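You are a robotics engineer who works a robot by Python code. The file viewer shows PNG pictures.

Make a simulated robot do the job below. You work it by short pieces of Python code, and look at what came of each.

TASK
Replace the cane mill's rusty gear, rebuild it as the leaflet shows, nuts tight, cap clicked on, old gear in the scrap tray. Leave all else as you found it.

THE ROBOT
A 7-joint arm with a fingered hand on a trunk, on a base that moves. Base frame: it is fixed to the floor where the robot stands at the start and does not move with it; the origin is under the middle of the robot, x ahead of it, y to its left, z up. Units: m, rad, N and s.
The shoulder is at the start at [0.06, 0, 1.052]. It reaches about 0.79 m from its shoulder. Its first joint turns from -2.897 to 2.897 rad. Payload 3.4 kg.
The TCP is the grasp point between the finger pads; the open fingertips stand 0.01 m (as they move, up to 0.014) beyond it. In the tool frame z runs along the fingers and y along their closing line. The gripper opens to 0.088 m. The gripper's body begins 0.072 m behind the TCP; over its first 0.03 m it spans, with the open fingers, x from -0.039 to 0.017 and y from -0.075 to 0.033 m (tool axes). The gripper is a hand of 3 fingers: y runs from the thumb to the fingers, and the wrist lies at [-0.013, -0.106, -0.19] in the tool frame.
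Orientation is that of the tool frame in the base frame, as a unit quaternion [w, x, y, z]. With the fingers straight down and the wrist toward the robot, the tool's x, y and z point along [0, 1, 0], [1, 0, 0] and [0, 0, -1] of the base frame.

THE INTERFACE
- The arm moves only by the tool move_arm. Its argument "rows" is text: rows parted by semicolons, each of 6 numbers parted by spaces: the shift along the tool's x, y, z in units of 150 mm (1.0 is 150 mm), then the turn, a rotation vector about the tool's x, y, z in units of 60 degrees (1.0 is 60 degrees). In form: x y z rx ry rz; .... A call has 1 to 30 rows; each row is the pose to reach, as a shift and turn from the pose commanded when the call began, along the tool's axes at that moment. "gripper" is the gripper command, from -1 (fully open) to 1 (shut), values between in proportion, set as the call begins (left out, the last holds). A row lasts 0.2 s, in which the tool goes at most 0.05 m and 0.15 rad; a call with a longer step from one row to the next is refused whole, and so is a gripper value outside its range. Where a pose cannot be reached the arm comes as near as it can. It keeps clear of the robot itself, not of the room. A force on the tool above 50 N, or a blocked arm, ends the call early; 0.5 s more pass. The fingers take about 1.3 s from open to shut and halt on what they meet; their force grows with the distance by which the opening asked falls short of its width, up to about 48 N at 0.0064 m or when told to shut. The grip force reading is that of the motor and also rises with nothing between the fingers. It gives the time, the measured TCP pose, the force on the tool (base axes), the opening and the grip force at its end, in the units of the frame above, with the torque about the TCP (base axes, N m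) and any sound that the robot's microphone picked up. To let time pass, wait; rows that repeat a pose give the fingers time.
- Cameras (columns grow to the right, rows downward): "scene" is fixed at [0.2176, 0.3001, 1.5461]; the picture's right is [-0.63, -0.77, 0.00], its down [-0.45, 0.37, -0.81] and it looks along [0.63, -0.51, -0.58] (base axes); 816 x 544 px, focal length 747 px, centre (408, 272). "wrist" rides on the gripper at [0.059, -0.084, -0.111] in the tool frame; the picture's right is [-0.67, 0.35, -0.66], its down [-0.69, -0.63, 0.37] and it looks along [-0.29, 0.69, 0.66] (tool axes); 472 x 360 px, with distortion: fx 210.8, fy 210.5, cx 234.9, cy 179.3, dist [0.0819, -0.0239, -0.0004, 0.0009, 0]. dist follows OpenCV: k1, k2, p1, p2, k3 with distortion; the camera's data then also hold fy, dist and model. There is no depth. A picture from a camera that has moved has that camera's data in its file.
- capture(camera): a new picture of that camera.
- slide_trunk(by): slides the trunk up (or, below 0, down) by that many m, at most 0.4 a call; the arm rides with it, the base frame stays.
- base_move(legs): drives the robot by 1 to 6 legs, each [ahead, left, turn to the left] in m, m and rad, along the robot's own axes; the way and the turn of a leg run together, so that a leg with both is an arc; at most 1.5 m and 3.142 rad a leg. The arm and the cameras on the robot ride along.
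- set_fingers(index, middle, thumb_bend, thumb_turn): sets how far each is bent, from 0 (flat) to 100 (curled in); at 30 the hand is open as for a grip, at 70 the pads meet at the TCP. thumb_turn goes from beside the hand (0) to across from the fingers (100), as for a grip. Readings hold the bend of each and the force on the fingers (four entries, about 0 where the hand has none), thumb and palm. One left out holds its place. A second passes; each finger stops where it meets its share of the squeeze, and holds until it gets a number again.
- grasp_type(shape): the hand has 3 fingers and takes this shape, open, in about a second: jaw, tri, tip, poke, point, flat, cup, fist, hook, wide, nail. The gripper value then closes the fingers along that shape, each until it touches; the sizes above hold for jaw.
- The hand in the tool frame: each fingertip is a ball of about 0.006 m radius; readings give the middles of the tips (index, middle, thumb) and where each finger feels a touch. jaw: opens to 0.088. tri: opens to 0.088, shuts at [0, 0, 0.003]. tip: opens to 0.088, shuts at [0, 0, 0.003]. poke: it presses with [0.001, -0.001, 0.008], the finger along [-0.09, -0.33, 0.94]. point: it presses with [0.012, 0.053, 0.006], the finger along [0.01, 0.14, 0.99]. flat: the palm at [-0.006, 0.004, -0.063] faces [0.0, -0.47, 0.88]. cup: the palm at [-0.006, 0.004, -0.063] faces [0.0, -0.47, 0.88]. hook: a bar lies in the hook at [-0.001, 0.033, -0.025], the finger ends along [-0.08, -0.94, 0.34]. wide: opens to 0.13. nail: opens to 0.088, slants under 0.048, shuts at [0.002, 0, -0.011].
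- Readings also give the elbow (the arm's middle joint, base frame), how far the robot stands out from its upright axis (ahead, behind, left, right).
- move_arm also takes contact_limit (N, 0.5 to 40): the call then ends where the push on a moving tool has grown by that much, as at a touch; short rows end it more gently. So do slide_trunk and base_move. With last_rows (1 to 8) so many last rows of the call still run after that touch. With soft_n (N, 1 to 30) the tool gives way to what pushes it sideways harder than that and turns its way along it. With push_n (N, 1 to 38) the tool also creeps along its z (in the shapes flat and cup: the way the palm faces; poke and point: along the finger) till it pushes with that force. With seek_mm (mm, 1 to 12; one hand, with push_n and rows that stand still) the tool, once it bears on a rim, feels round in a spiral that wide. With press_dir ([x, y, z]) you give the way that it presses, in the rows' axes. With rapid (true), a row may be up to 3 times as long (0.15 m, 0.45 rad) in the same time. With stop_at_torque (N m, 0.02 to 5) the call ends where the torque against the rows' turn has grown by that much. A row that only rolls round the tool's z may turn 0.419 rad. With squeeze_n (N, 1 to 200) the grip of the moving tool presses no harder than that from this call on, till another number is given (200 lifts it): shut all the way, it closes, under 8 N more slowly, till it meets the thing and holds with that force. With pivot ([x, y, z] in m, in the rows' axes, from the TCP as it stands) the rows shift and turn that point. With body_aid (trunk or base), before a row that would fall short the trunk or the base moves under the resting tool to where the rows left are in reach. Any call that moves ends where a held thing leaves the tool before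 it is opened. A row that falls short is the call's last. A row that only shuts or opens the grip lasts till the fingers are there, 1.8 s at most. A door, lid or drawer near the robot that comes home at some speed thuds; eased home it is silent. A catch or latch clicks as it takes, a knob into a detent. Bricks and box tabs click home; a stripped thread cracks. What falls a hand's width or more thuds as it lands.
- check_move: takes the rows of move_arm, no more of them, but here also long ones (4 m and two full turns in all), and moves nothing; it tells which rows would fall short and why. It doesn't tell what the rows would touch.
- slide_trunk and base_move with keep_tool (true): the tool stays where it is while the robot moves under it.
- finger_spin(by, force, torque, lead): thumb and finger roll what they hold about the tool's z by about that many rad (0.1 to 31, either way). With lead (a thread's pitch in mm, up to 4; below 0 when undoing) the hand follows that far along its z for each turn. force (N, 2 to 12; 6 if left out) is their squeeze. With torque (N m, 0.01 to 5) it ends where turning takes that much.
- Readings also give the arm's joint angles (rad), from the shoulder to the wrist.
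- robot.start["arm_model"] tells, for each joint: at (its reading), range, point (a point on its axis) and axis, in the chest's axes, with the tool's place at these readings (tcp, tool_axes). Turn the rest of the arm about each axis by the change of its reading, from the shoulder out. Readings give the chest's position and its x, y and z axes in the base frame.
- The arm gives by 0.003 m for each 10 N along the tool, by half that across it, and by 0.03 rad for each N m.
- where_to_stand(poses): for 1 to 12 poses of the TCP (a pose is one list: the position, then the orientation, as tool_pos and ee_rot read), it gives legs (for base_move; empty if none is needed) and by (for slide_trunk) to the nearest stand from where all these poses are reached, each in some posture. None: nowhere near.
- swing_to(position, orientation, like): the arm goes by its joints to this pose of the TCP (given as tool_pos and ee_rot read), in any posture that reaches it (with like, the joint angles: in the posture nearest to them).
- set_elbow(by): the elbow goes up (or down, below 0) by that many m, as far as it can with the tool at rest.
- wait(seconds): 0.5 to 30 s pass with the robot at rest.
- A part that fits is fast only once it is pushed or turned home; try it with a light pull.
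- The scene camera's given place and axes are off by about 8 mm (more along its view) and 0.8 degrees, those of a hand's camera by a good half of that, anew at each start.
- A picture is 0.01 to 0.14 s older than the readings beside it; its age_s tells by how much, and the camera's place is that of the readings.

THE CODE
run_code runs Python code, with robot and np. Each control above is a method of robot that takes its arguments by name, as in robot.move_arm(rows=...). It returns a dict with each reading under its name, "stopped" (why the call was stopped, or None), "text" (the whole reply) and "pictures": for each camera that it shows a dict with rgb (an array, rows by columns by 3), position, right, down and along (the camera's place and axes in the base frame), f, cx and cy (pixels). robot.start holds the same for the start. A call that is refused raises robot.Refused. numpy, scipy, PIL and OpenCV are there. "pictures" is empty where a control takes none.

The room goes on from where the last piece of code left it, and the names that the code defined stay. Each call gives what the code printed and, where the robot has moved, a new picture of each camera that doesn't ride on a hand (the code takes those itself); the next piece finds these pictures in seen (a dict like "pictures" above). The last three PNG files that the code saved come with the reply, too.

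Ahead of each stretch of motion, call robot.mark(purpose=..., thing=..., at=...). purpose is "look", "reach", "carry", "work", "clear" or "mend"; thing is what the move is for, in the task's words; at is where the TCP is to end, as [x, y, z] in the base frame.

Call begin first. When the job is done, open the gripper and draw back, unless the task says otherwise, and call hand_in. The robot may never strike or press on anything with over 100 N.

Request:
begin()

```text
The code runs in /workdir/runs/start0.
time_s: 0.0
tool_pos: [0.4498, -0.0753, 1.2253]
ee_rot: [-0.001, 0.707, 0.707, 0.0]
force: [-0.1, -0.2, 0.1]
ft_torque: [0.01, -0.01, -0.04]
finger_gap: 0.0876
gripper_force: 0.1
shape: jaw
bend: [30.0, 30.0, 30.0, 97.0]
finger forces: [0.1, 0.0, 0.0, 0.0, 0.0, 0.0]
fingertips: [[0.0045, 0.0495, 0.0018], [-0.0089, 0.0506, 0.0033], [0.0003, -0.0497, 0.0006]]
joint angles: [0.216, -0.126, -0.073, 1.48, 0.18, 1.168, -0.311]
elbow: [0.059, -0.0018, 1.3179]
trunk travel left (down, up): [-0.525, 0.065]
robot x, y, heading: [0.001, 0.0005, 0.001]
stands out: [0.513, 0.245, 0.242, 0.237]
chest position: [-0.0009, 0.0009, 1.0513]
chest axes: [[1.0, 0.0, 0.0005], [0.0, 1.0, -0.0004], [-0.0005, 0.0004, 1.0]]
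at 0 s; pictures: scene
```

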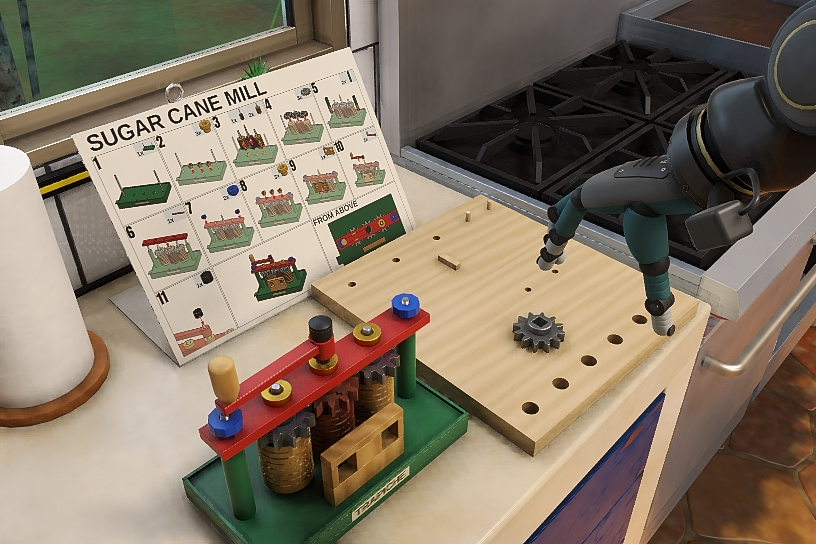

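```python
from PIL import Image
import cv2, json
print(robot.start.keys())
for k,v in robot.start.items():
    if k not in('pictures','text'): print(k, v)
s=robot.capture(camera='scene'); w=robot.capture(camera='wrist')
print(s.keys())
for k,v in s['pictures']['scene'].items():
    if k!='rgb': print(k,v)
for k,v in w['pictures']['wrist'].items():
    if k!='rgb': print(k,v)
S0=s['pictures']['scene']; W0=w['pictures']['wrist']
def crop(p,box,sc,name):
    im=Image.fromarray(p['rgb']).crop(box); im=im.resize((int(im.width*sc),int(im.height*sc)),Image.LANCZOS); im.save(name)
crop(S0,(60,40,430,380),3.5,'a.png')
crop(S0,(170,270,490,544),4,'b.png')
crop(W0,(0,0,472,360),2.5,'c.png')
```

```text
dict_keys(['stopped', 'text', 'time_s', 'tool_pos', 'ee_rot', 'force', 'ft_torque', 'finger_gap', 'gripper_force', 'shape', 'bend', 'finger forces', 'fingertips', 'joint angles', 'elbow', 'trunk travel left (down, up)', 'robot x, y, heading', 'stands out', 'chest position', 'chest axes', 'pictures', 'arm_model'])
stopped None
time_s 0.0
tool_pos [0.4498, -0.0753, 1.2253]
ee_rot [-0.001, 0.707, 0.707, 0.0]
force [-0.1, -0.2, 0.1]
ft_torque [0.01, -0.01, -0.04]
finger_gap 0.0876
gripper_force 0.1
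shape jaw
bend [30.0, 30.0, 30.0, 97.0]
finger forces [0.1, 0.0, 0.0, 0.0, 0.0, 0.0]
fingertips [[0.0045, 0.0495, 0.0018], [-0.0089, 0.0506, 0.0033], [0.0003, -0.0497, 0.0006]]
joint angles [0.216, -0.126, -0.073, 1.48, 0.18, 1.168, -0.311]
elbow [0.059, -0.0018, 1.3179]
trunk travel left (down, up) [-0.525, 0.065]
robot x, y, heading [0.001, 0.0005, 0.001]
stands out [0.513, 0.245, 0.242, 0.237]
chest position [-0.0009, 0.0009, 1.0513]
chest axes [[1.0, 0.0, 0.0005], [0.0, 1.0, -0.0004], [-0.0005, 0.0004, 1.0]]
arm_model {'at': [0.21712, -0.12514, -0.07383, 1.48074, 0.18029, 1.1671, -0.31119], 'range': [[-2.86234, 2.86234], [-1.46608, 2.05949], [-2.56563, 2.56563], [0.03491, 2.56563], [-2.86234, 2.86234], [-2.00713, 2.00713], [-3.00197, 3.00197]], 'point': [[0.0605, -0.0004, -0.1532], [0.0606, -0.0005, 0.0003], [0.0511, 0.0016, 0.0778], [0.0615, -0.0033, 0.2629], [0.1475, -0.0296, 0.3175], [0.3451, -0.0891, 0.3624], [0.3872, -0.089, 0.3065]], 'axis': [[-0.0005, 0.0004, -1.0], [0.2154, 0.9765, 0.0003], [-0.1213, 0.0264, 0.9923], [0.2863, 0.9581, 0.0095], [0.9357, -0.2817, 0.2125], [0.2447, 0.9519, 0.1846], [0.6014, 0.0003, -0.799]], 'slides': [False, False, False, False, False, False, False], 'tcp': [0.4509, -0.0763, 0.1726], 'tool_axes': [[0.0, 1.0, 0.0005], [1.0, 0.0, -0.0006], [-0.0006, 0.0005, -1.0]]}
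dict_keys(['stopped', 'text', 'taken', 'pictures'])
position [0.2176 0.3001 1.5461]
right [-0.6331 -0.7741  0.    ]
down [-0.4514  0.3691 -0.8124]
along [ 0.6289 -0.5143 -0.5831]
f 747.3
cx 408.0
cy 272.0
age_s 0.034
position [ 0.3655 -0.0162  1.3344]
right [ 0.3483 -0.6684  0.6572]
down [-0.6291 -0.6865 -0.3647]
along [ 0.6949 -0.2864 -0.6596]
f 210.8
cx 234.9
cy 179.3
fy 210.5
dist [ 0.0819 -0.0239 -0.0004  0.0009  0.    ]
model radial
age_s 0.03
at 0 s; pictures: a.png, b.png, c.png
```

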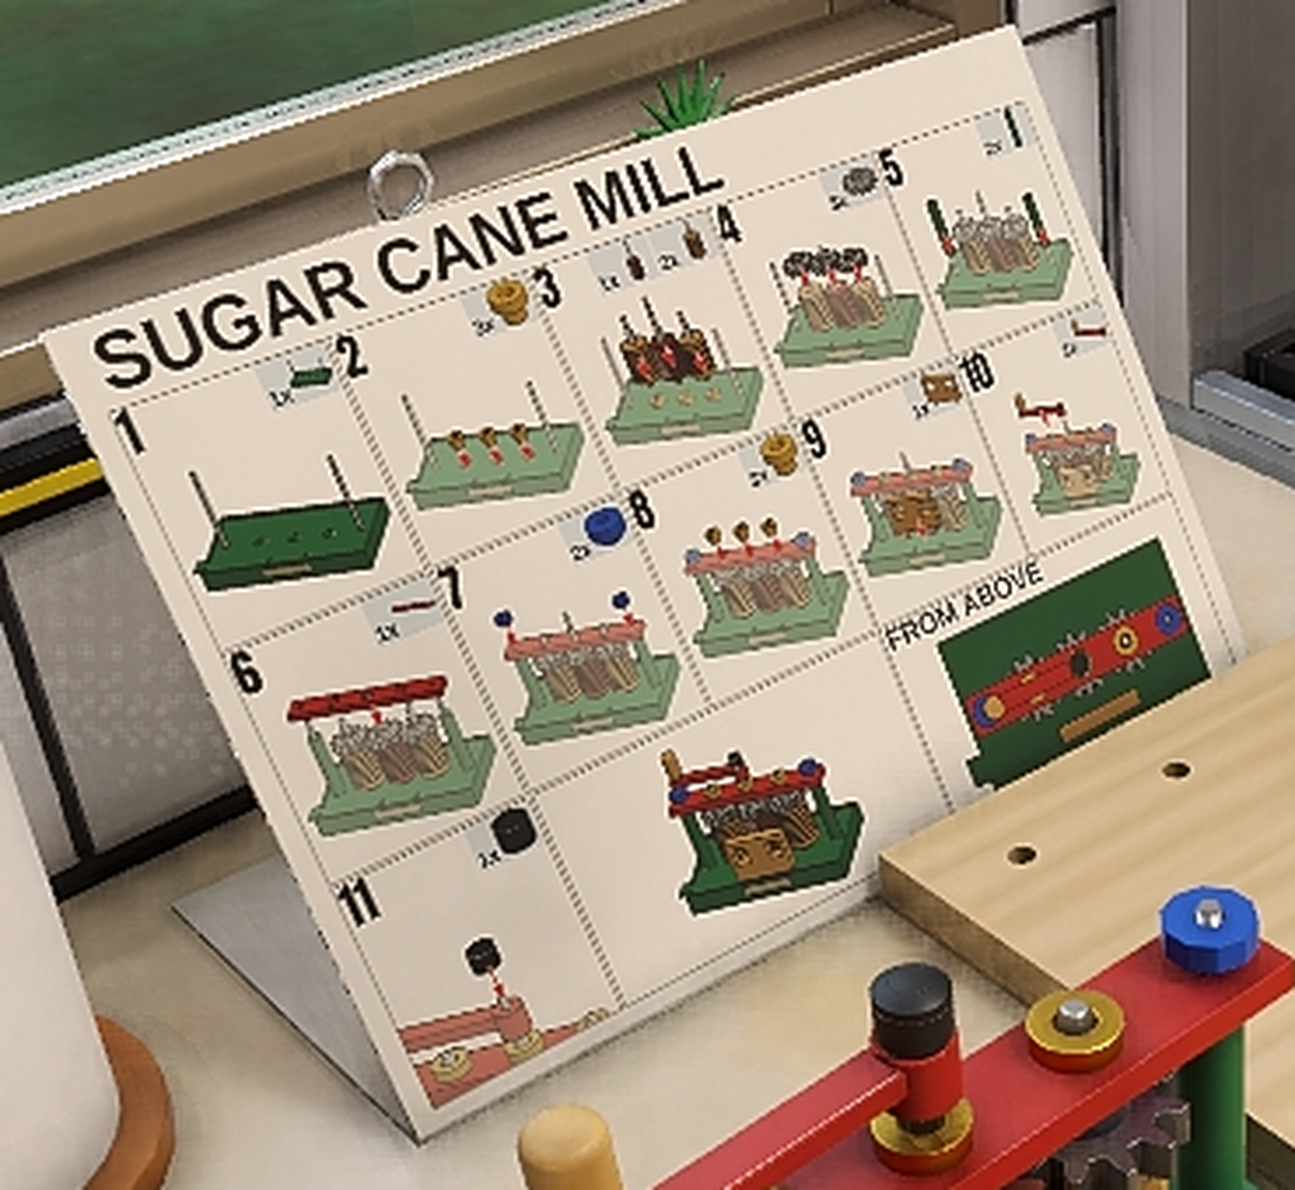

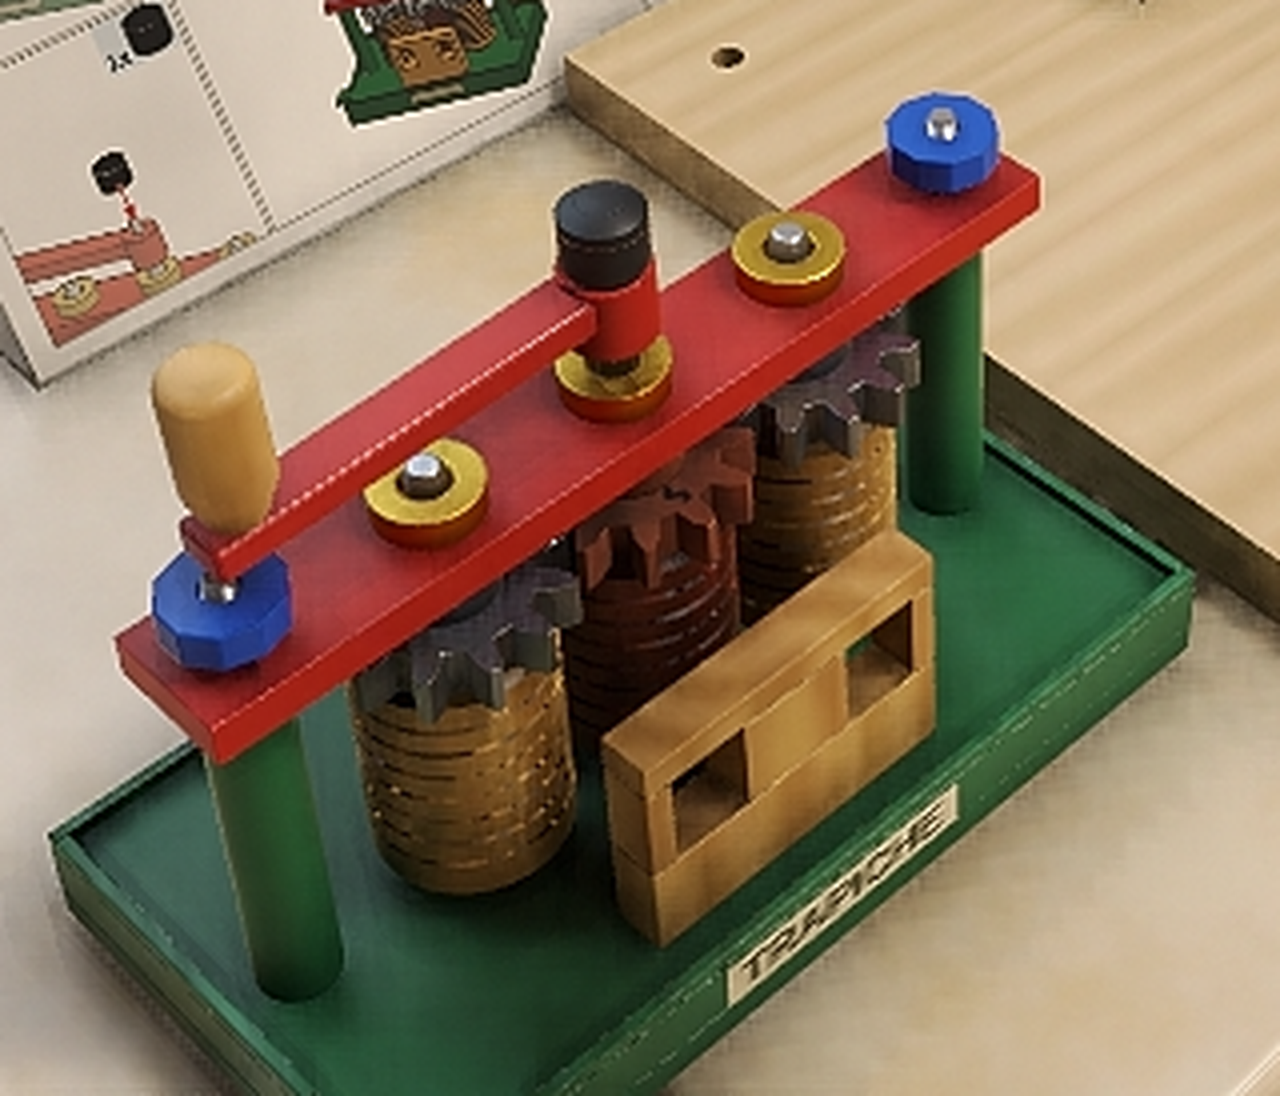

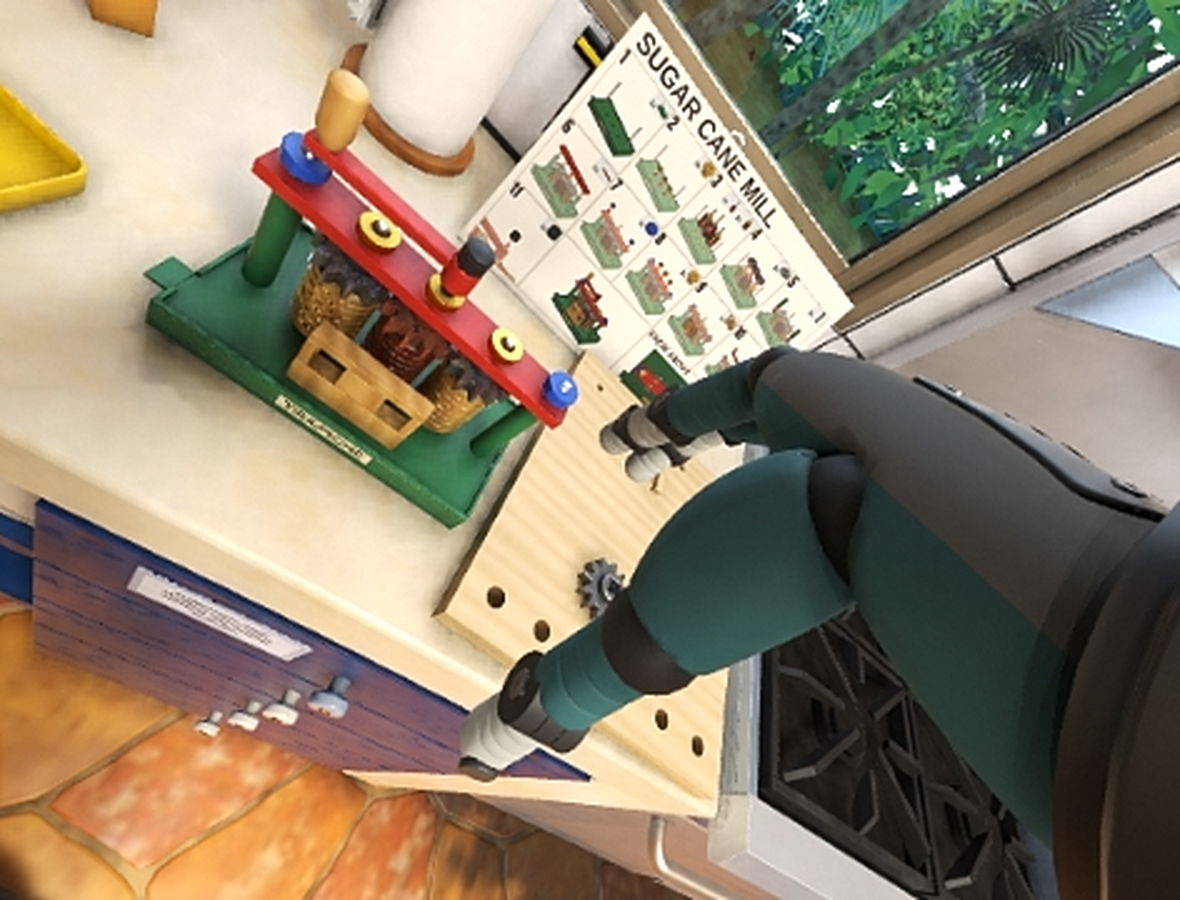

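```python
def cap(cam,n=1):
    ps=[robot.capture(camera=cam)['pictures'][cam] for i in range(n)]
    p=dict(ps[-1]); p['rgb']=np.mean([q['rgb'].astype(float) for q in ps],0).round().astype(np.uint8); 
    return p
S0=cap('scene',4); W0=cap('wrist',4)
print(robot.capture(camera='scene')['text'])
crop(S0,(300,180,720,470),3.4,'a.png')
# rectified leaflet
src=np.float32([[72,134],[351,47],[415,229],[180,366]])
dst=np.float32([[0,0],[1500,0],[1500,1100],[0,1100]])
H=cv2.getPerspectiveTransform(src,dst)
Image.fromarray(cv2.warpPerspective(S0['rgb'],H,(1500,1100),flags=cv2.INTER_CUBIC)).save('b.png')
crop(W0,(0,0,260,230),5,'c.png')
```

```text
taken
at 0 s; pictures: a.png, b.png, c.png
```

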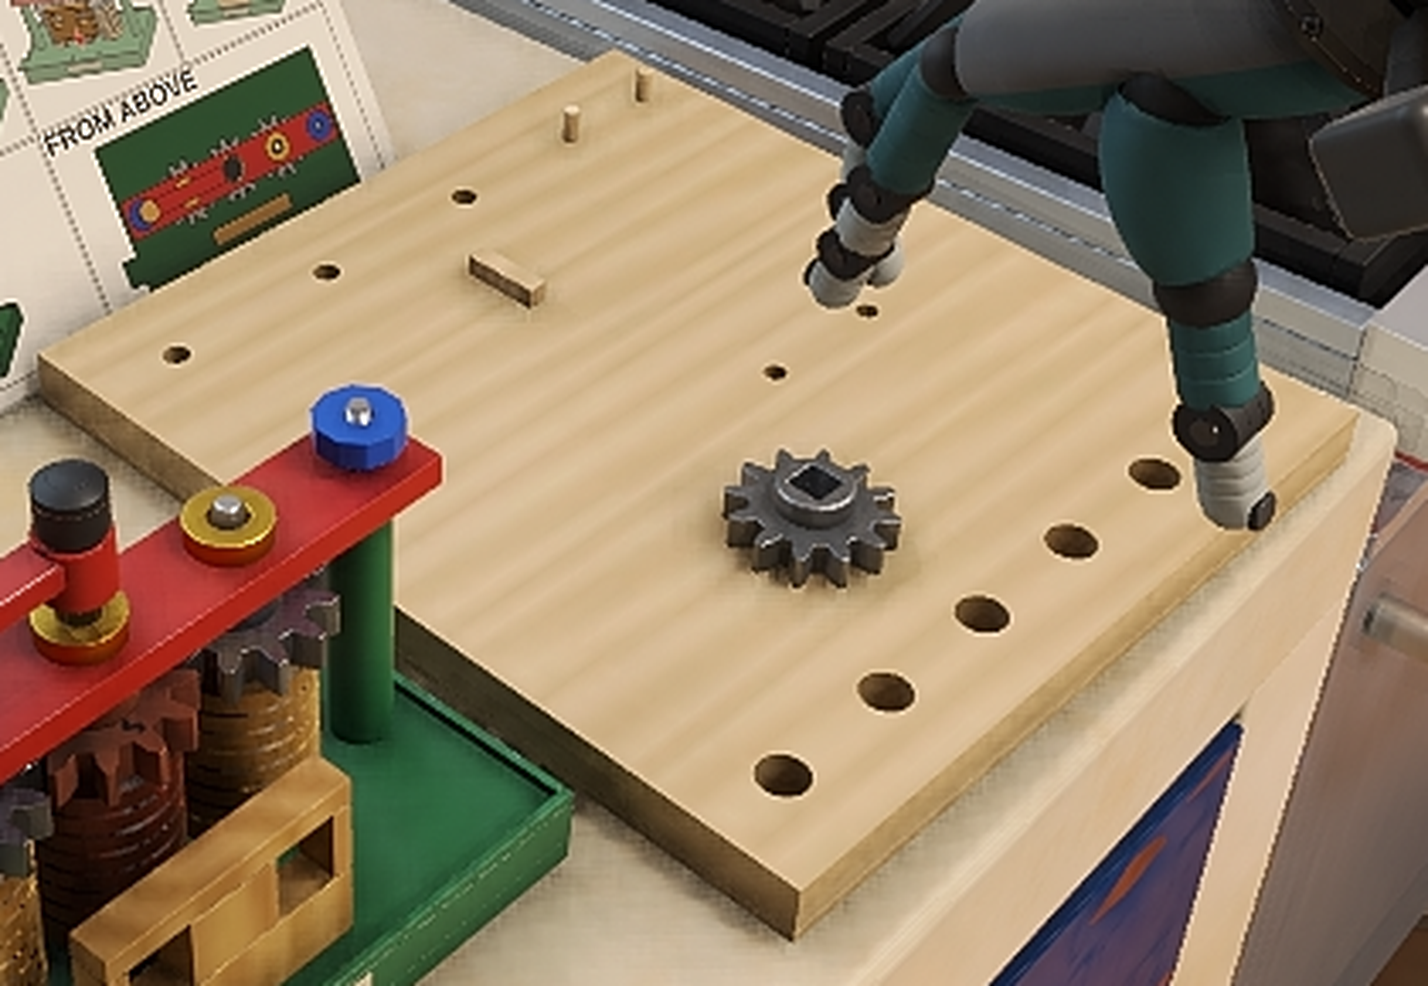

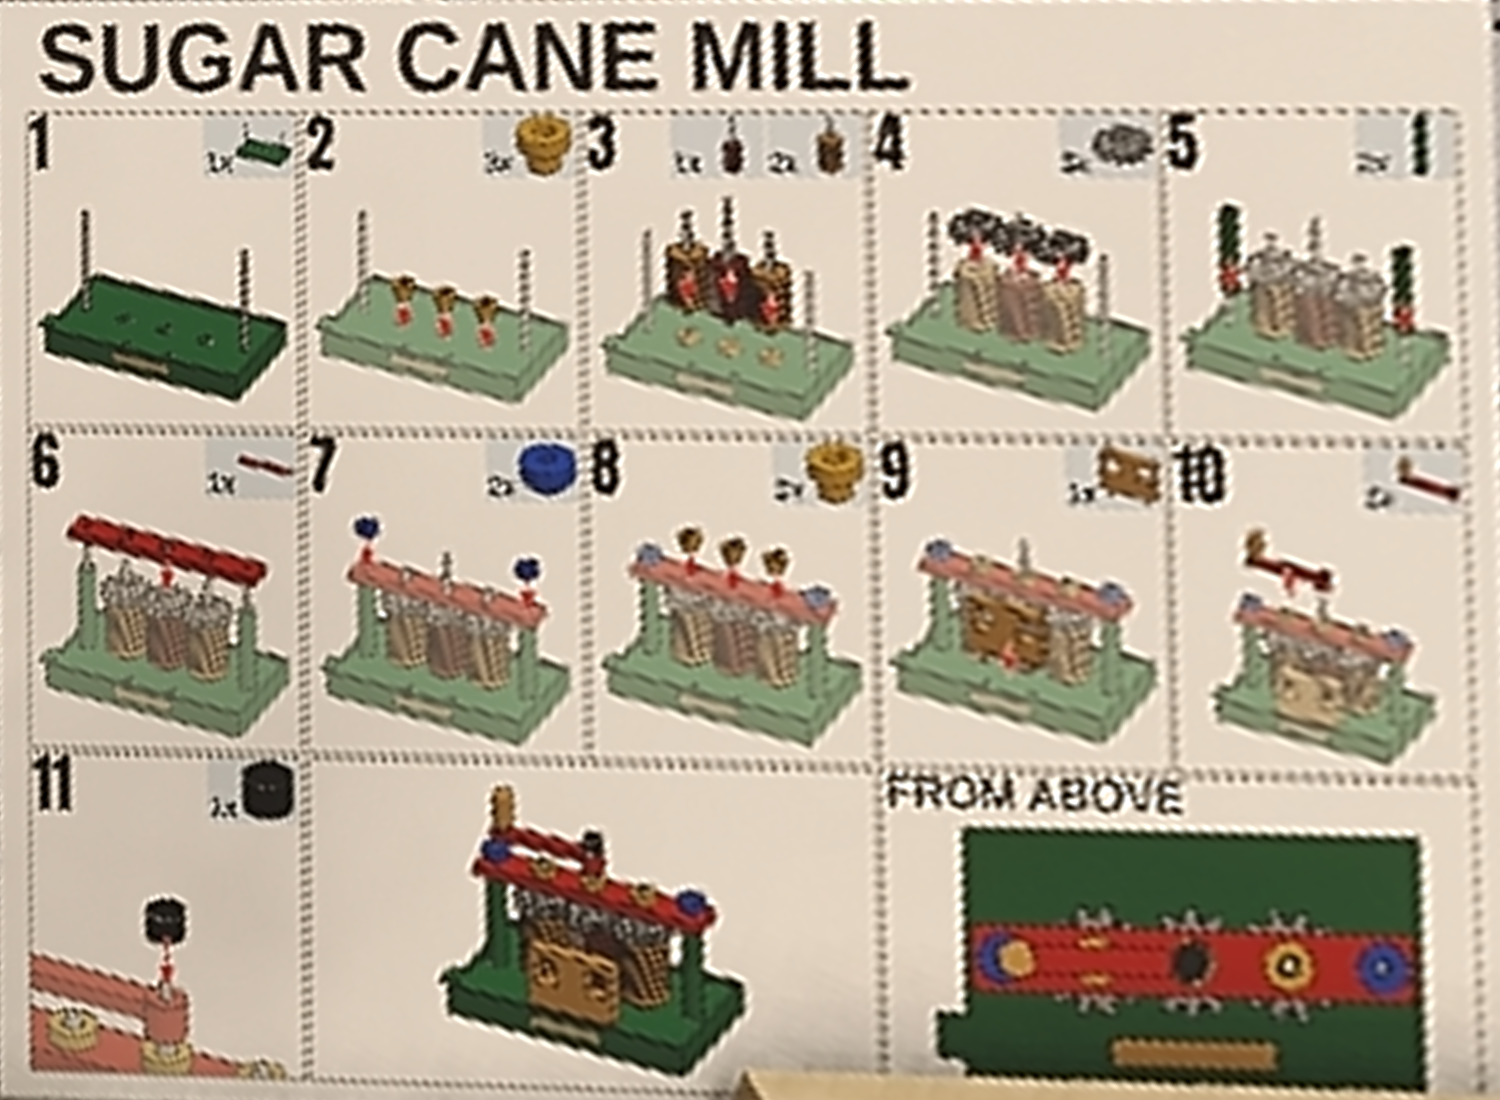

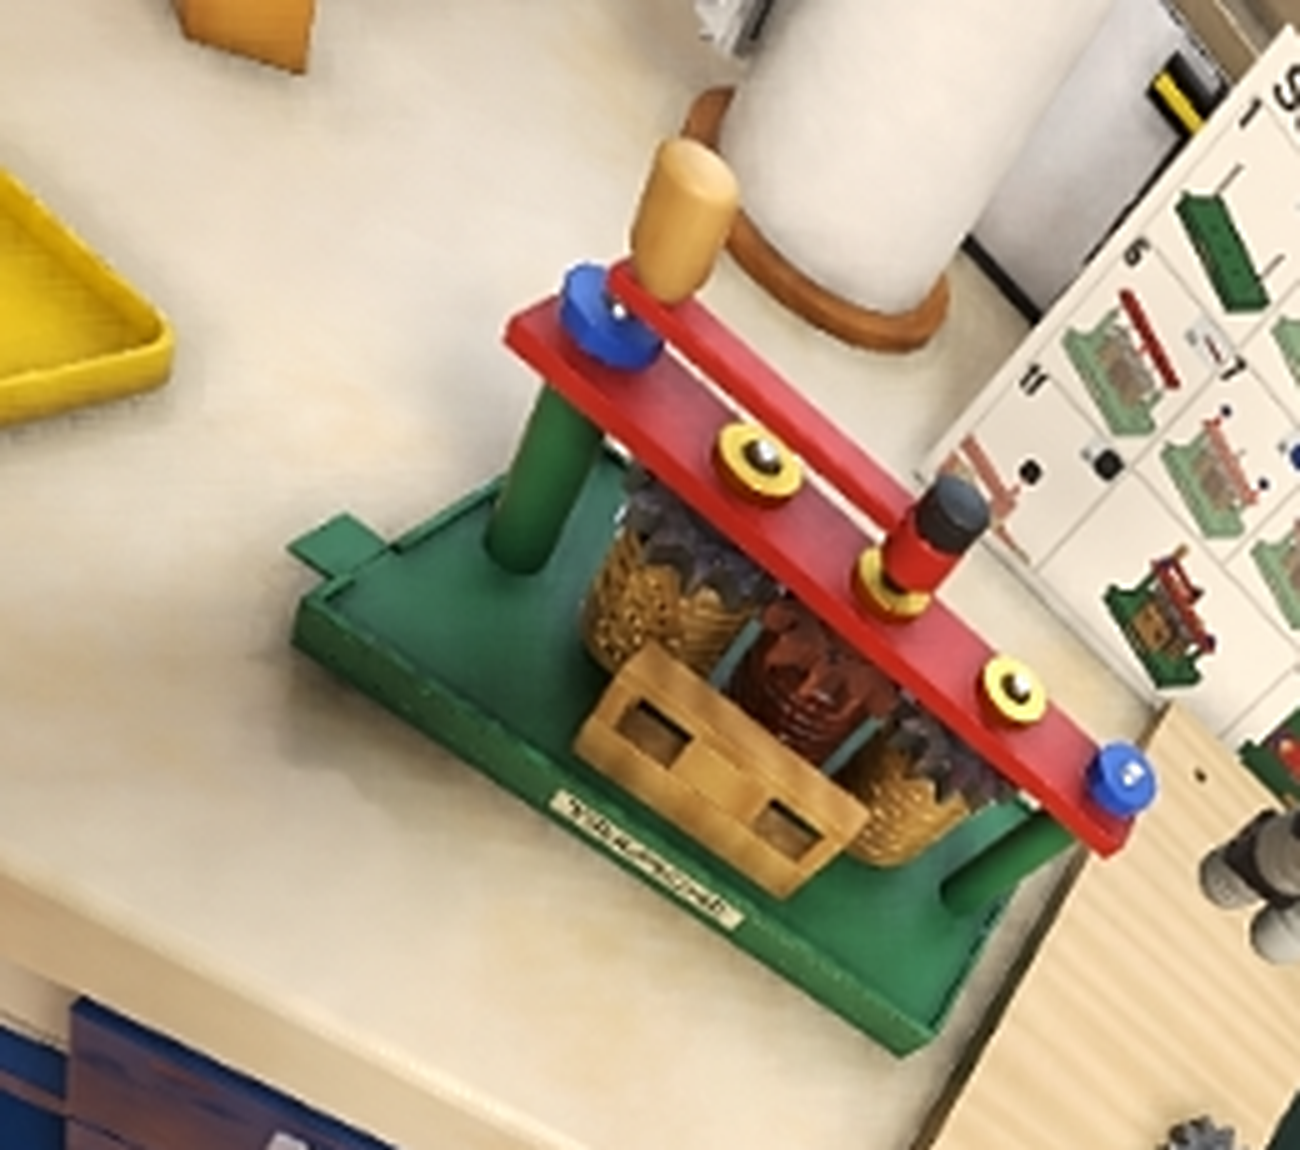

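```python
from scipy.spatial.transform import Rotation as Rot
from scipy.optimize import least_squares
np.set_printoptions(precision=4,suppress=True,linewidth=150)
def camR(p): 
    M=np.array([p['right'],p['down'],p['along']],float).T
    u,_,vt=np.linalg.svd(M); return u@vt
def Kof(p): return np.array([[p['f'],0,p['cx']],[0,p.get('fy',p['f']),p['cy']],[0,0,1.]])
def ray(p,uv):
    d=np.array(p.get('dist',np.zeros(5)),float)
    x=cv2.undistortPointsIter(np.array([[uv]],float),Kof(p),d,None,None,(3,50,1e-9))[0,0]
    v=camR(p)@np.array([x[0],x[1],1.]); return np.array(p['position'],float),v/np.linalg.norm(v)
def proj(p,X):
    X=np.atleast_2d(X).astype(float); c=(X-np.array(p['position']))@camR(p)
    x=c[:,0]/c[:,2]; y=c[:,1]/c[:,2]
    k1,k2,p1,p2,k3=p.get('dist',np.zeros(5)); r2=x*x+y*y; g=1+k1*r2+k2*r2*r2+k3*r2**3
    xd=x*g+2*p1*x*y+p2*(r2+2*x*x); yd=y*g+p1*(r2+2*y*y)+2*p2*x*y
    return np.stack([p['f']*xd+p['cx'],p.get('fy',p['f'])*yd+p['cy']],1)
def tri(obs):
    A=np.zeros((3,3));b=np.zeros(3);rs=[ray(p,uv) for p,uv in obs]
    for o,d in rs:
        M=np.eye(3)-np.outer(d,d);A+=M;b+=M@o
    X=np.linalg.solve(A,b); return X,[round(1000*np.linalg.norm(np.cross(X-o,d)),1) for o,d in rs]
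def onz(p,uv,z):
    o,d=ray(p,uv); return o+d*(z-o[2])/d[2]
sb=lambda x,y:(170+x/4,270+y/4); sa=lambda x,y:(300+x/3.4,180+y/3.4); w5=lambda x,y:(x/5,y/5); w25=lambda x,y:(x/2.5,y/2.5)
M0={'studR':(sb(941,118),w5(1133,770)),'shaftR':(sb(788,234),w5(1021,683)),'cap':(sb(601,208),w5(955,505)),'shaftL':(sb(422,466),w5(765,452)),'handle':(sb(204,372),w5(700,170)),
'barNL':(sb(218,731),w5(508,324)),'baseNRb':(sb(1190,645),w5(905,1057)),'boardFL':(sa(40,357),w5(1172,703)),'h1':(sa(784,775),w25(496,597)),'h2':(sa(886,691),w25(542,630)),'h5':(sa(1154,473),w25(661,719)),
'rh1':(sa(177,354),w5(1200,775)),'leafTL':((72,134),w25(644,13)),'leafTR':((351,47),w25(853,305)),'feedTL':(sb(645,775),w5(640,652)),'feedBL':(sb(661,945),w5(574,748))}
for k,(a,b) in M0.items(): print(k,*tri([(S0,a),(W0,b)]))
def q2R(q): return Rot.from_quat([q[1],q[2],q[3],q[0]]).as_matrix()
st=robot.start; R=q2R(st['ee_rot']); tips=np.array(st['tool_pos'])+np.array(st['fingertips'])@R.T
print(proj(S0,tips),proj(W0,tips))
from PIL import ImageDraw
def show(p,box,sc,name,pts=None,lines=None,grid=0):
    im=Image.fromarray(p['rgb']).crop(box); im=im.resize((int(im.width*sc),int(im.height*sc)),Image.BICUBIC); d=ImageDraw.Draw(im)
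    if pts is not None:
        for u,v in proj(p,pts):
            x,y=(u-box[0])*sc,(v-box[1])*sc; d.line([x-6,y,x+6,y],fill=(0,255,255)); d.line([x,y-6,x,y+6],fill=(0,255,255))
    if lines is not None:
        for L in lines:
            uv=(proj(p,L)-np.array(box[:2]))*sc; d.line([tuple(a) for a in uv],fill=(0,255,0))
    if name: im.save(name)
    return im
def circ(c,r,n=40,R=np.eye(3)):
    t=np.linspace(0,2*np.pi,n+1); return np.array(c)+np.stack([r*np.cos(t),r*np.sin(t),0*t],1)@R.T
show(S0,(510,200,700,360),7,'a.png',pts=tips,lines=[circ(t,.006,R=camR(S0)) for t in tips])
show(W0,(160,130,320,330),6,'b.png',pts=tips,lines=[circ(t,.006,R=camR(W0)) for t in tips])
```

```text
studR [ 0.705  -0.0962  1.053 ] [np.float64(5.1), np.float64(5.1)]
shaftR [ 0.6958 -0.0386  1.0493] [np.float64(5.1), np.float64(5.1)]
cap [0.687  0.0209 1.0932] [np.float64(6.1), np.float64(6.1)]
shaftL [0.6805 0.0782 1.0509] [np.float64(5.4), np.float64(5.4)]
handle [0.6735 0.1282 1.115 ] [np.float64(4.8), np.float64(4.8)]
barNL [0.65   0.1485 1.0381] [np.float64(5.6), np.float64(5.6)]
baseNRb [ 0.625  -0.1255  0.8974] [np.float64(5.4), np.float64(5.4)]
boardFL [ 0.9655 -0.135   0.9018] [np.float64(6.7), np.float64(6.7)]
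h1 [ 0.5857 -0.1854  0.9272] [np.float64(6.1), np.float64(6.1)]
h2 [ 0.5888 -0.2395  0.9302] [np.float64(6.3), np.float64(6.3)]
h5 [ 0.5799 -0.3682  0.9668] [np.float64(6.8), np.float64(6.8)]
rh1 [ 0.9272 -0.1784  0.906 ] [np.float64(5.9), np.float64(5.9)]
leafTL [1.0998 0.0944 1.158 ] [np.float64(5.0), np.float64(5.0)]
leafTR [ 1.1478 -0.3459  1.156 ] [np.float64(3.5), np.float64(3.5)]
feedTL [0.6222 0.0612 0.9888] [np.float64(1.9), np.float64(1.9)]
feedBL [0.619  0.0607 0.9238] [np.float64(5.3), np.float64(5.3)]
[[554.1894 269.4103]
 [564.8059 263.8816]
 [671.9098 332.7051]] [[246.7005 172.0907]
 [255.7426 182.4896]
 [195.5758 290.5811]]
at 0 s; pictures: a.png, b.png
```

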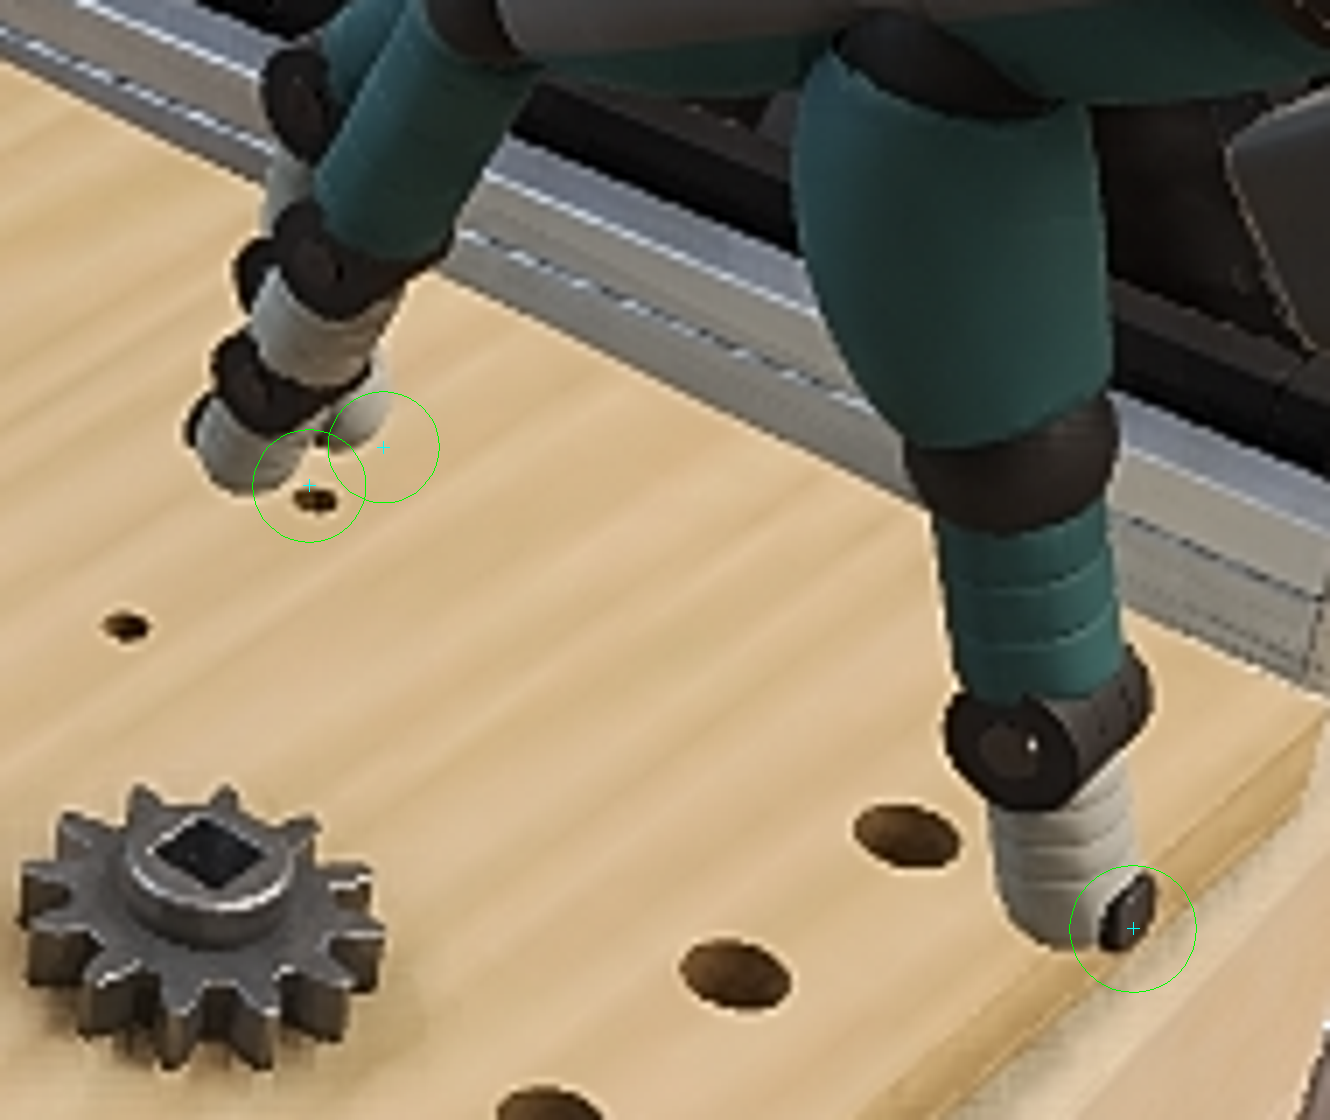

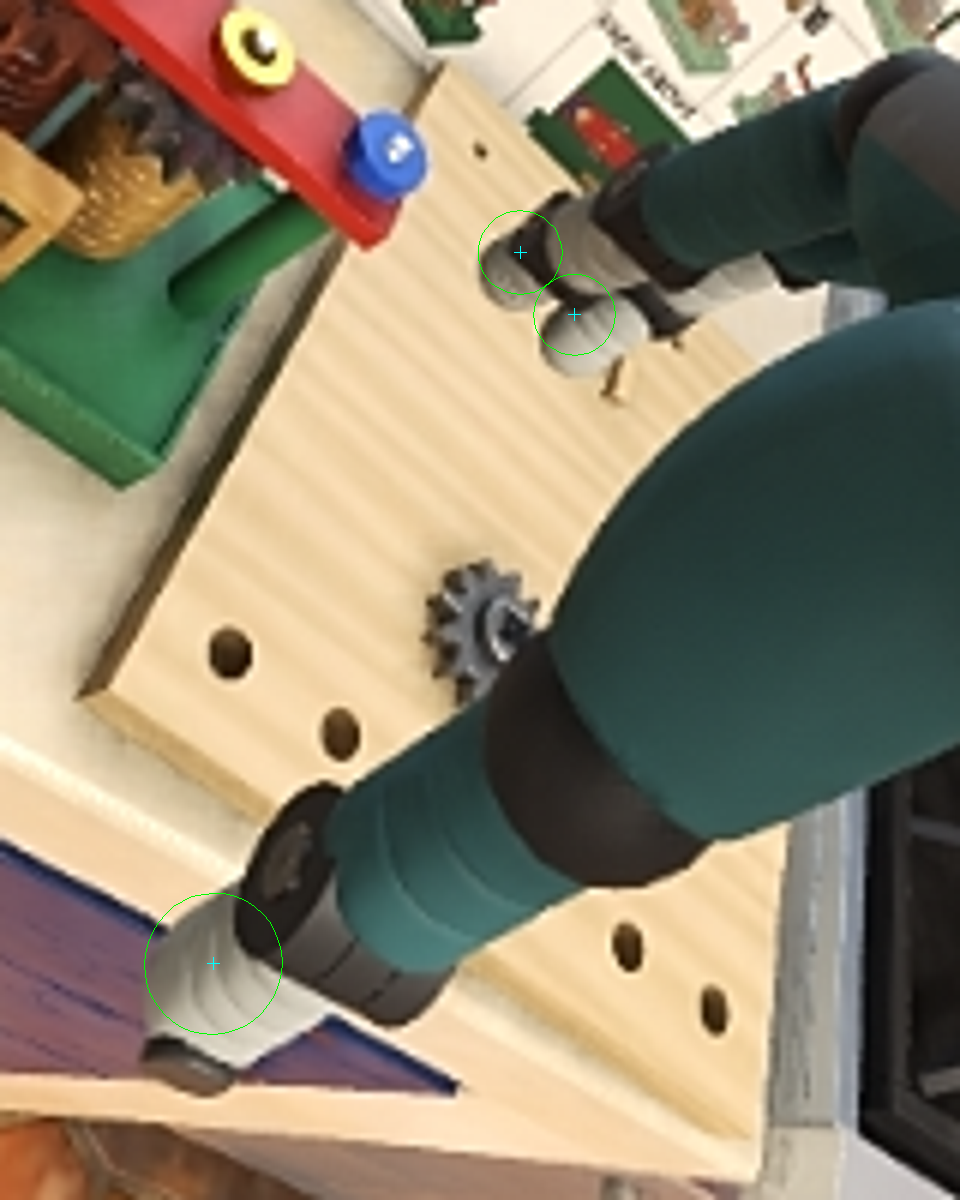

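```python
import pickle
def Rz(a): return Rot.from_euler('z',a,degrees=True).as_matrix()
RD=np.array([[0,1,0],[1,0,0],[0,0,-1.]]).T
def RT(yaw,pitch=0,roll=0): return Rz(yaw)@Rot.from_euler('xy',[roll,pitch],degrees=True).as_matrix()@RD
class St: pass
G=St(); G.r=robot.start; G.cp=np.array(st['tool_pos']); G.cR=RT(0); G.log=[]
def pose(r=None):
    r=r or G.r; return np.array(r['tool_pos']),q2R(r['ee_rot'])
def tipsW(r=None):
    r=r or G.r; p,R=pose(r); return p+np.array(r['fingertips'])@R.T
def ypr(R): return Rot.from_matrix(R@RD.T).as_euler('xyz',degrees=True)
def rep(r,full=False):
    G.r=r; G.log.append({k:v for k,v in r.items() if k!='pictures'}); p,R=pose(r)
    if full: print(r['text']); return r
    known={'stopped','text','time_s','tool_pos','ee_rot','force','ft_torque','finger_gap','gripper_force','shape','bend','finger forces','fingertips','joint angles','elbow','trunk travel left (down, up)','robot x, y, heading','stands out','chest position','chest axes','pictures'}
    print('t',r['time_s'],'p',p,'rpy',ypr(R).round(2),'cmd-p(mm)',((G.cp-p)*1000).round(1),'F',r['force'],'T',r['ft_torque'],'gap',r['finger_gap'],'gf',r['gripper_force'],'ff',r['finger forces'],'STOP' if r['stopped'] else '',r['stopped'] or '',{k:v for k,v in r.items() if k not in known} or '')
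    ex=[l for l in r['text'].split('\n') if l.split(':')[0] not in known and not any(l.startswith(k) for k in r.keys())]
    if ex: print('   ',ex)
    return r
def gv(w): return float(np.clip(1-2*w/0.088,-1,1))
def rows_of(poses):
    out=[]
    for p,R in poses:
        d=G.cR.T@(p-G.cp)/0.15; rv=Rot.from_matrix(G.cR.T@R).as_rotvec()/(np.pi/3)
        out.append(' '.join('%.5f'%x for x in np.r_[d,rv]))
    return '; '.join(out)
def path(wps,R1=None,v=0.04,w=0.12,blend=0.03,n=None,rot_span=(0,1),ease=True):
    P=[G.cp]+[np.array(x,float) for x in wps]; R0=G.cR; R1=R0 if R1 is None else R1
    pts=[P[0]]
    for i in range(1,len(P)-1):
        a,b,c=P[i-1],P[i],P[i+1]; la,lc=np.linalg.norm(b-a),np.linalg.norm(c-b)
        bl=blend[i-1] if hasattr(blend,'__len__') else blend
        ra=min(bl,la*(1 if i==1 else .5)); rc=min(bl,lc*(1 if i==len(P)-2 else .5))
        s=b+(a-b)*ra/max(la,1e-9); e=b+(c-b)*rc/max(lc,1e-9)
        for t in np.linspace(0,1,12): pts.append((1-t)**2*s+2*t*(1-t)*b+t*t*e)
    pts.append(P[-1]); pts=np.array(pts); L=np.r_[0,np.cumsum(np.linalg.norm(np.diff(pts,axis=0),axis=1)+1e-12)]
    rv=Rot.from_matrix(R0.T@R1).as_rotvec(); ang=np.linalg.norm(rv)/(rot_span[1]-rot_span[0])
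    k=1.35 if ease else 1
    if n is None: n=int(max(1,np.ceil(k*L[-1]/v),np.ceil(k*ang/w)))
    t=np.arange(1,n+1)/n
    if ease:
        a=0.25; s=np.where(t<a,t*t/(2*a),np.where(t<1-a,t-a/2,(1-a)-(1-t)**2/(2*a)))/(1-a)
    else: s=t
    out=[]
    for x in s:
        p=np.array([np.interp(x*L[-1],L,pts[:,j]) for j in range(3)]); y=np.clip((x-rot_span[0])/(rot_span[1]-rot_span[0]),0,1)
        out.append((p,R0@Rot.from_rotvec(rv*y).as_matrix()))
    return out
def run(poses,full=False,**kw):
    r=robot.move_arm(rows=rows_of(poses),**kw)
    if r['stopped'] or 'push_n' in kw or 'soft_n' in kw:
        G.cp=np.array(r['tool_pos']); 
        if 'soft_n' in kw: G.cR=q2R(r['ee_rot'])
        elif not r['stopped']: G.cR=poses[-1][1]
    else: G.cp,G.cR=poses[-1]
    return rep(r,full)
def go(wps,R1=None,v=0.04,w=0.12,blend=0.03,n=None,hold=0,rot_span=(0,1),ease=True,**kw):
    if np.ndim(wps)==1: wps=[wps]
    ps=path(wps,R1,v,w,blend,n,rot_span,ease); ps+= [ps[-1]]*hold
    return run(ps,**kw)
def stay(n=1,**kw): return run([(G.cp,G.cR)]*n,**kw)
OB=[{'S':S0,'W':W0,'r':{k:v for k,v in robot.start.items() if k!='pictures'}}]
def snap(n=3):
    OB.append({'S':cap('scene',n),'W':cap('wrist',n),'r':{k:v for k,v in G.r.items() if k!='pictures'}}); pickle.dump(OB,open('ob.pkl','wb')); print('snap',len(OB)-1); return OB[-1]
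robot.mark(purpose='reach',thing='cap',at=[0.687,0.021,1.085])
go([0.575,-0.025,1.195],RT(4),gripper=gv(0.07),full=True); snap()
go([0.675,0.016,1.15],RT(8),gripper=gv(0.05),full=True); snap()
crop(OB[1]['W'],(0,0,472,360),3,'a.png'); crop(OB[2]['W'],(0,0,472,360),3,'b.png')
```

```text
time_s: 1.7
tool_pos: [0.5752, -0.0251, 1.193]
ee_rot: [0.001, 0.682, 0.731, 0.0]
force: [0.7, 0.7, -0.7]
ft_torque: [0.0, 0.01, -0.02]
finger_gap: 0.0704
gripper_force: 0.1
shape: jaw
bend: [38.0, 38.0, 38.0, 98.0]
finger forces: [0.0, 0.0, 0.0, 0.0, 0.0, 0.0]
fingertips: [[0.0048, 0.0404, 0.0039], [-0.0097, 0.0413, 0.0026], [0.0005, -0.0408, 0.0036]]
joint angles: [0.113, 0.326, 0.007, 1.04, 0.115, 1.138, -0.192]
elbow: [0.1729, -0.0128, 1.2877]
joints allow a turn about the tool's z of: [1.222, -0.698]
trunk travel left (down, up): [-0.525, 0.065]
robot x, y, heading: [0.001, 0.0005, 0.001]
stands out: [0.638, 0.245, 0.242, 0.237]
chest position: [-0.0006, 0.0009, 1.0513]
chest axes: [[1.0, 0.0, 0.0002], [0.0, 1.0, -0.0005], [-0.0002, 0.0005, 1.0]]
snap 1
time_s: 4.5
tool_pos: [0.6559, 0.0099, 1.1547]
ee_rot: [-0.001, 0.661, 0.751, -0.002]
force: [0.5, 0.3, 0.1]
ft_torque: [-0.01, 0.02, 0.03]
finger_gap: 0.0473
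gripper_force: 0.1
shape: jaw
bend: [48.0, 48.0, 51.0, 99.0]
finger forces: [0.0, 0.0, 0.0, 0.0, 0.2, 0.1]
fingertips: [[0.005, 0.0298, 0.0038], [-0.0095, 0.0298, 0.0034], [0.0, -0.0323, 0.0018]]
joint angles: [0.037, 0.939, 0.012, 0.178, 0.089, 1.391, -0.148]
elbow: [0.2891, -0.0062, 1.1775]
out of reach, approached as far as the arm can: row 4 (row 4: the arm is stretched; short by 0.021 m and 0.017 rad)
joints allow a turn about the tool's z of: [0.349, 0.0]
trunk travel left (down, up): [-0.525, 0.065]
robot x, y, heading: [0.001, 0.0005, 0.001]
stands out: [0.716, 0.245, 0.242, 0.237]
chest position: [0.0005, 0.0009, 1.0525]
chest axes: [[1.0, 0.0, -0.0001], [0.0, 1.0, -0.0005], [0.0001, 0.0005, 1.0]]
snap 2
at 4 s; pictures: scene, a.png, b.png
```

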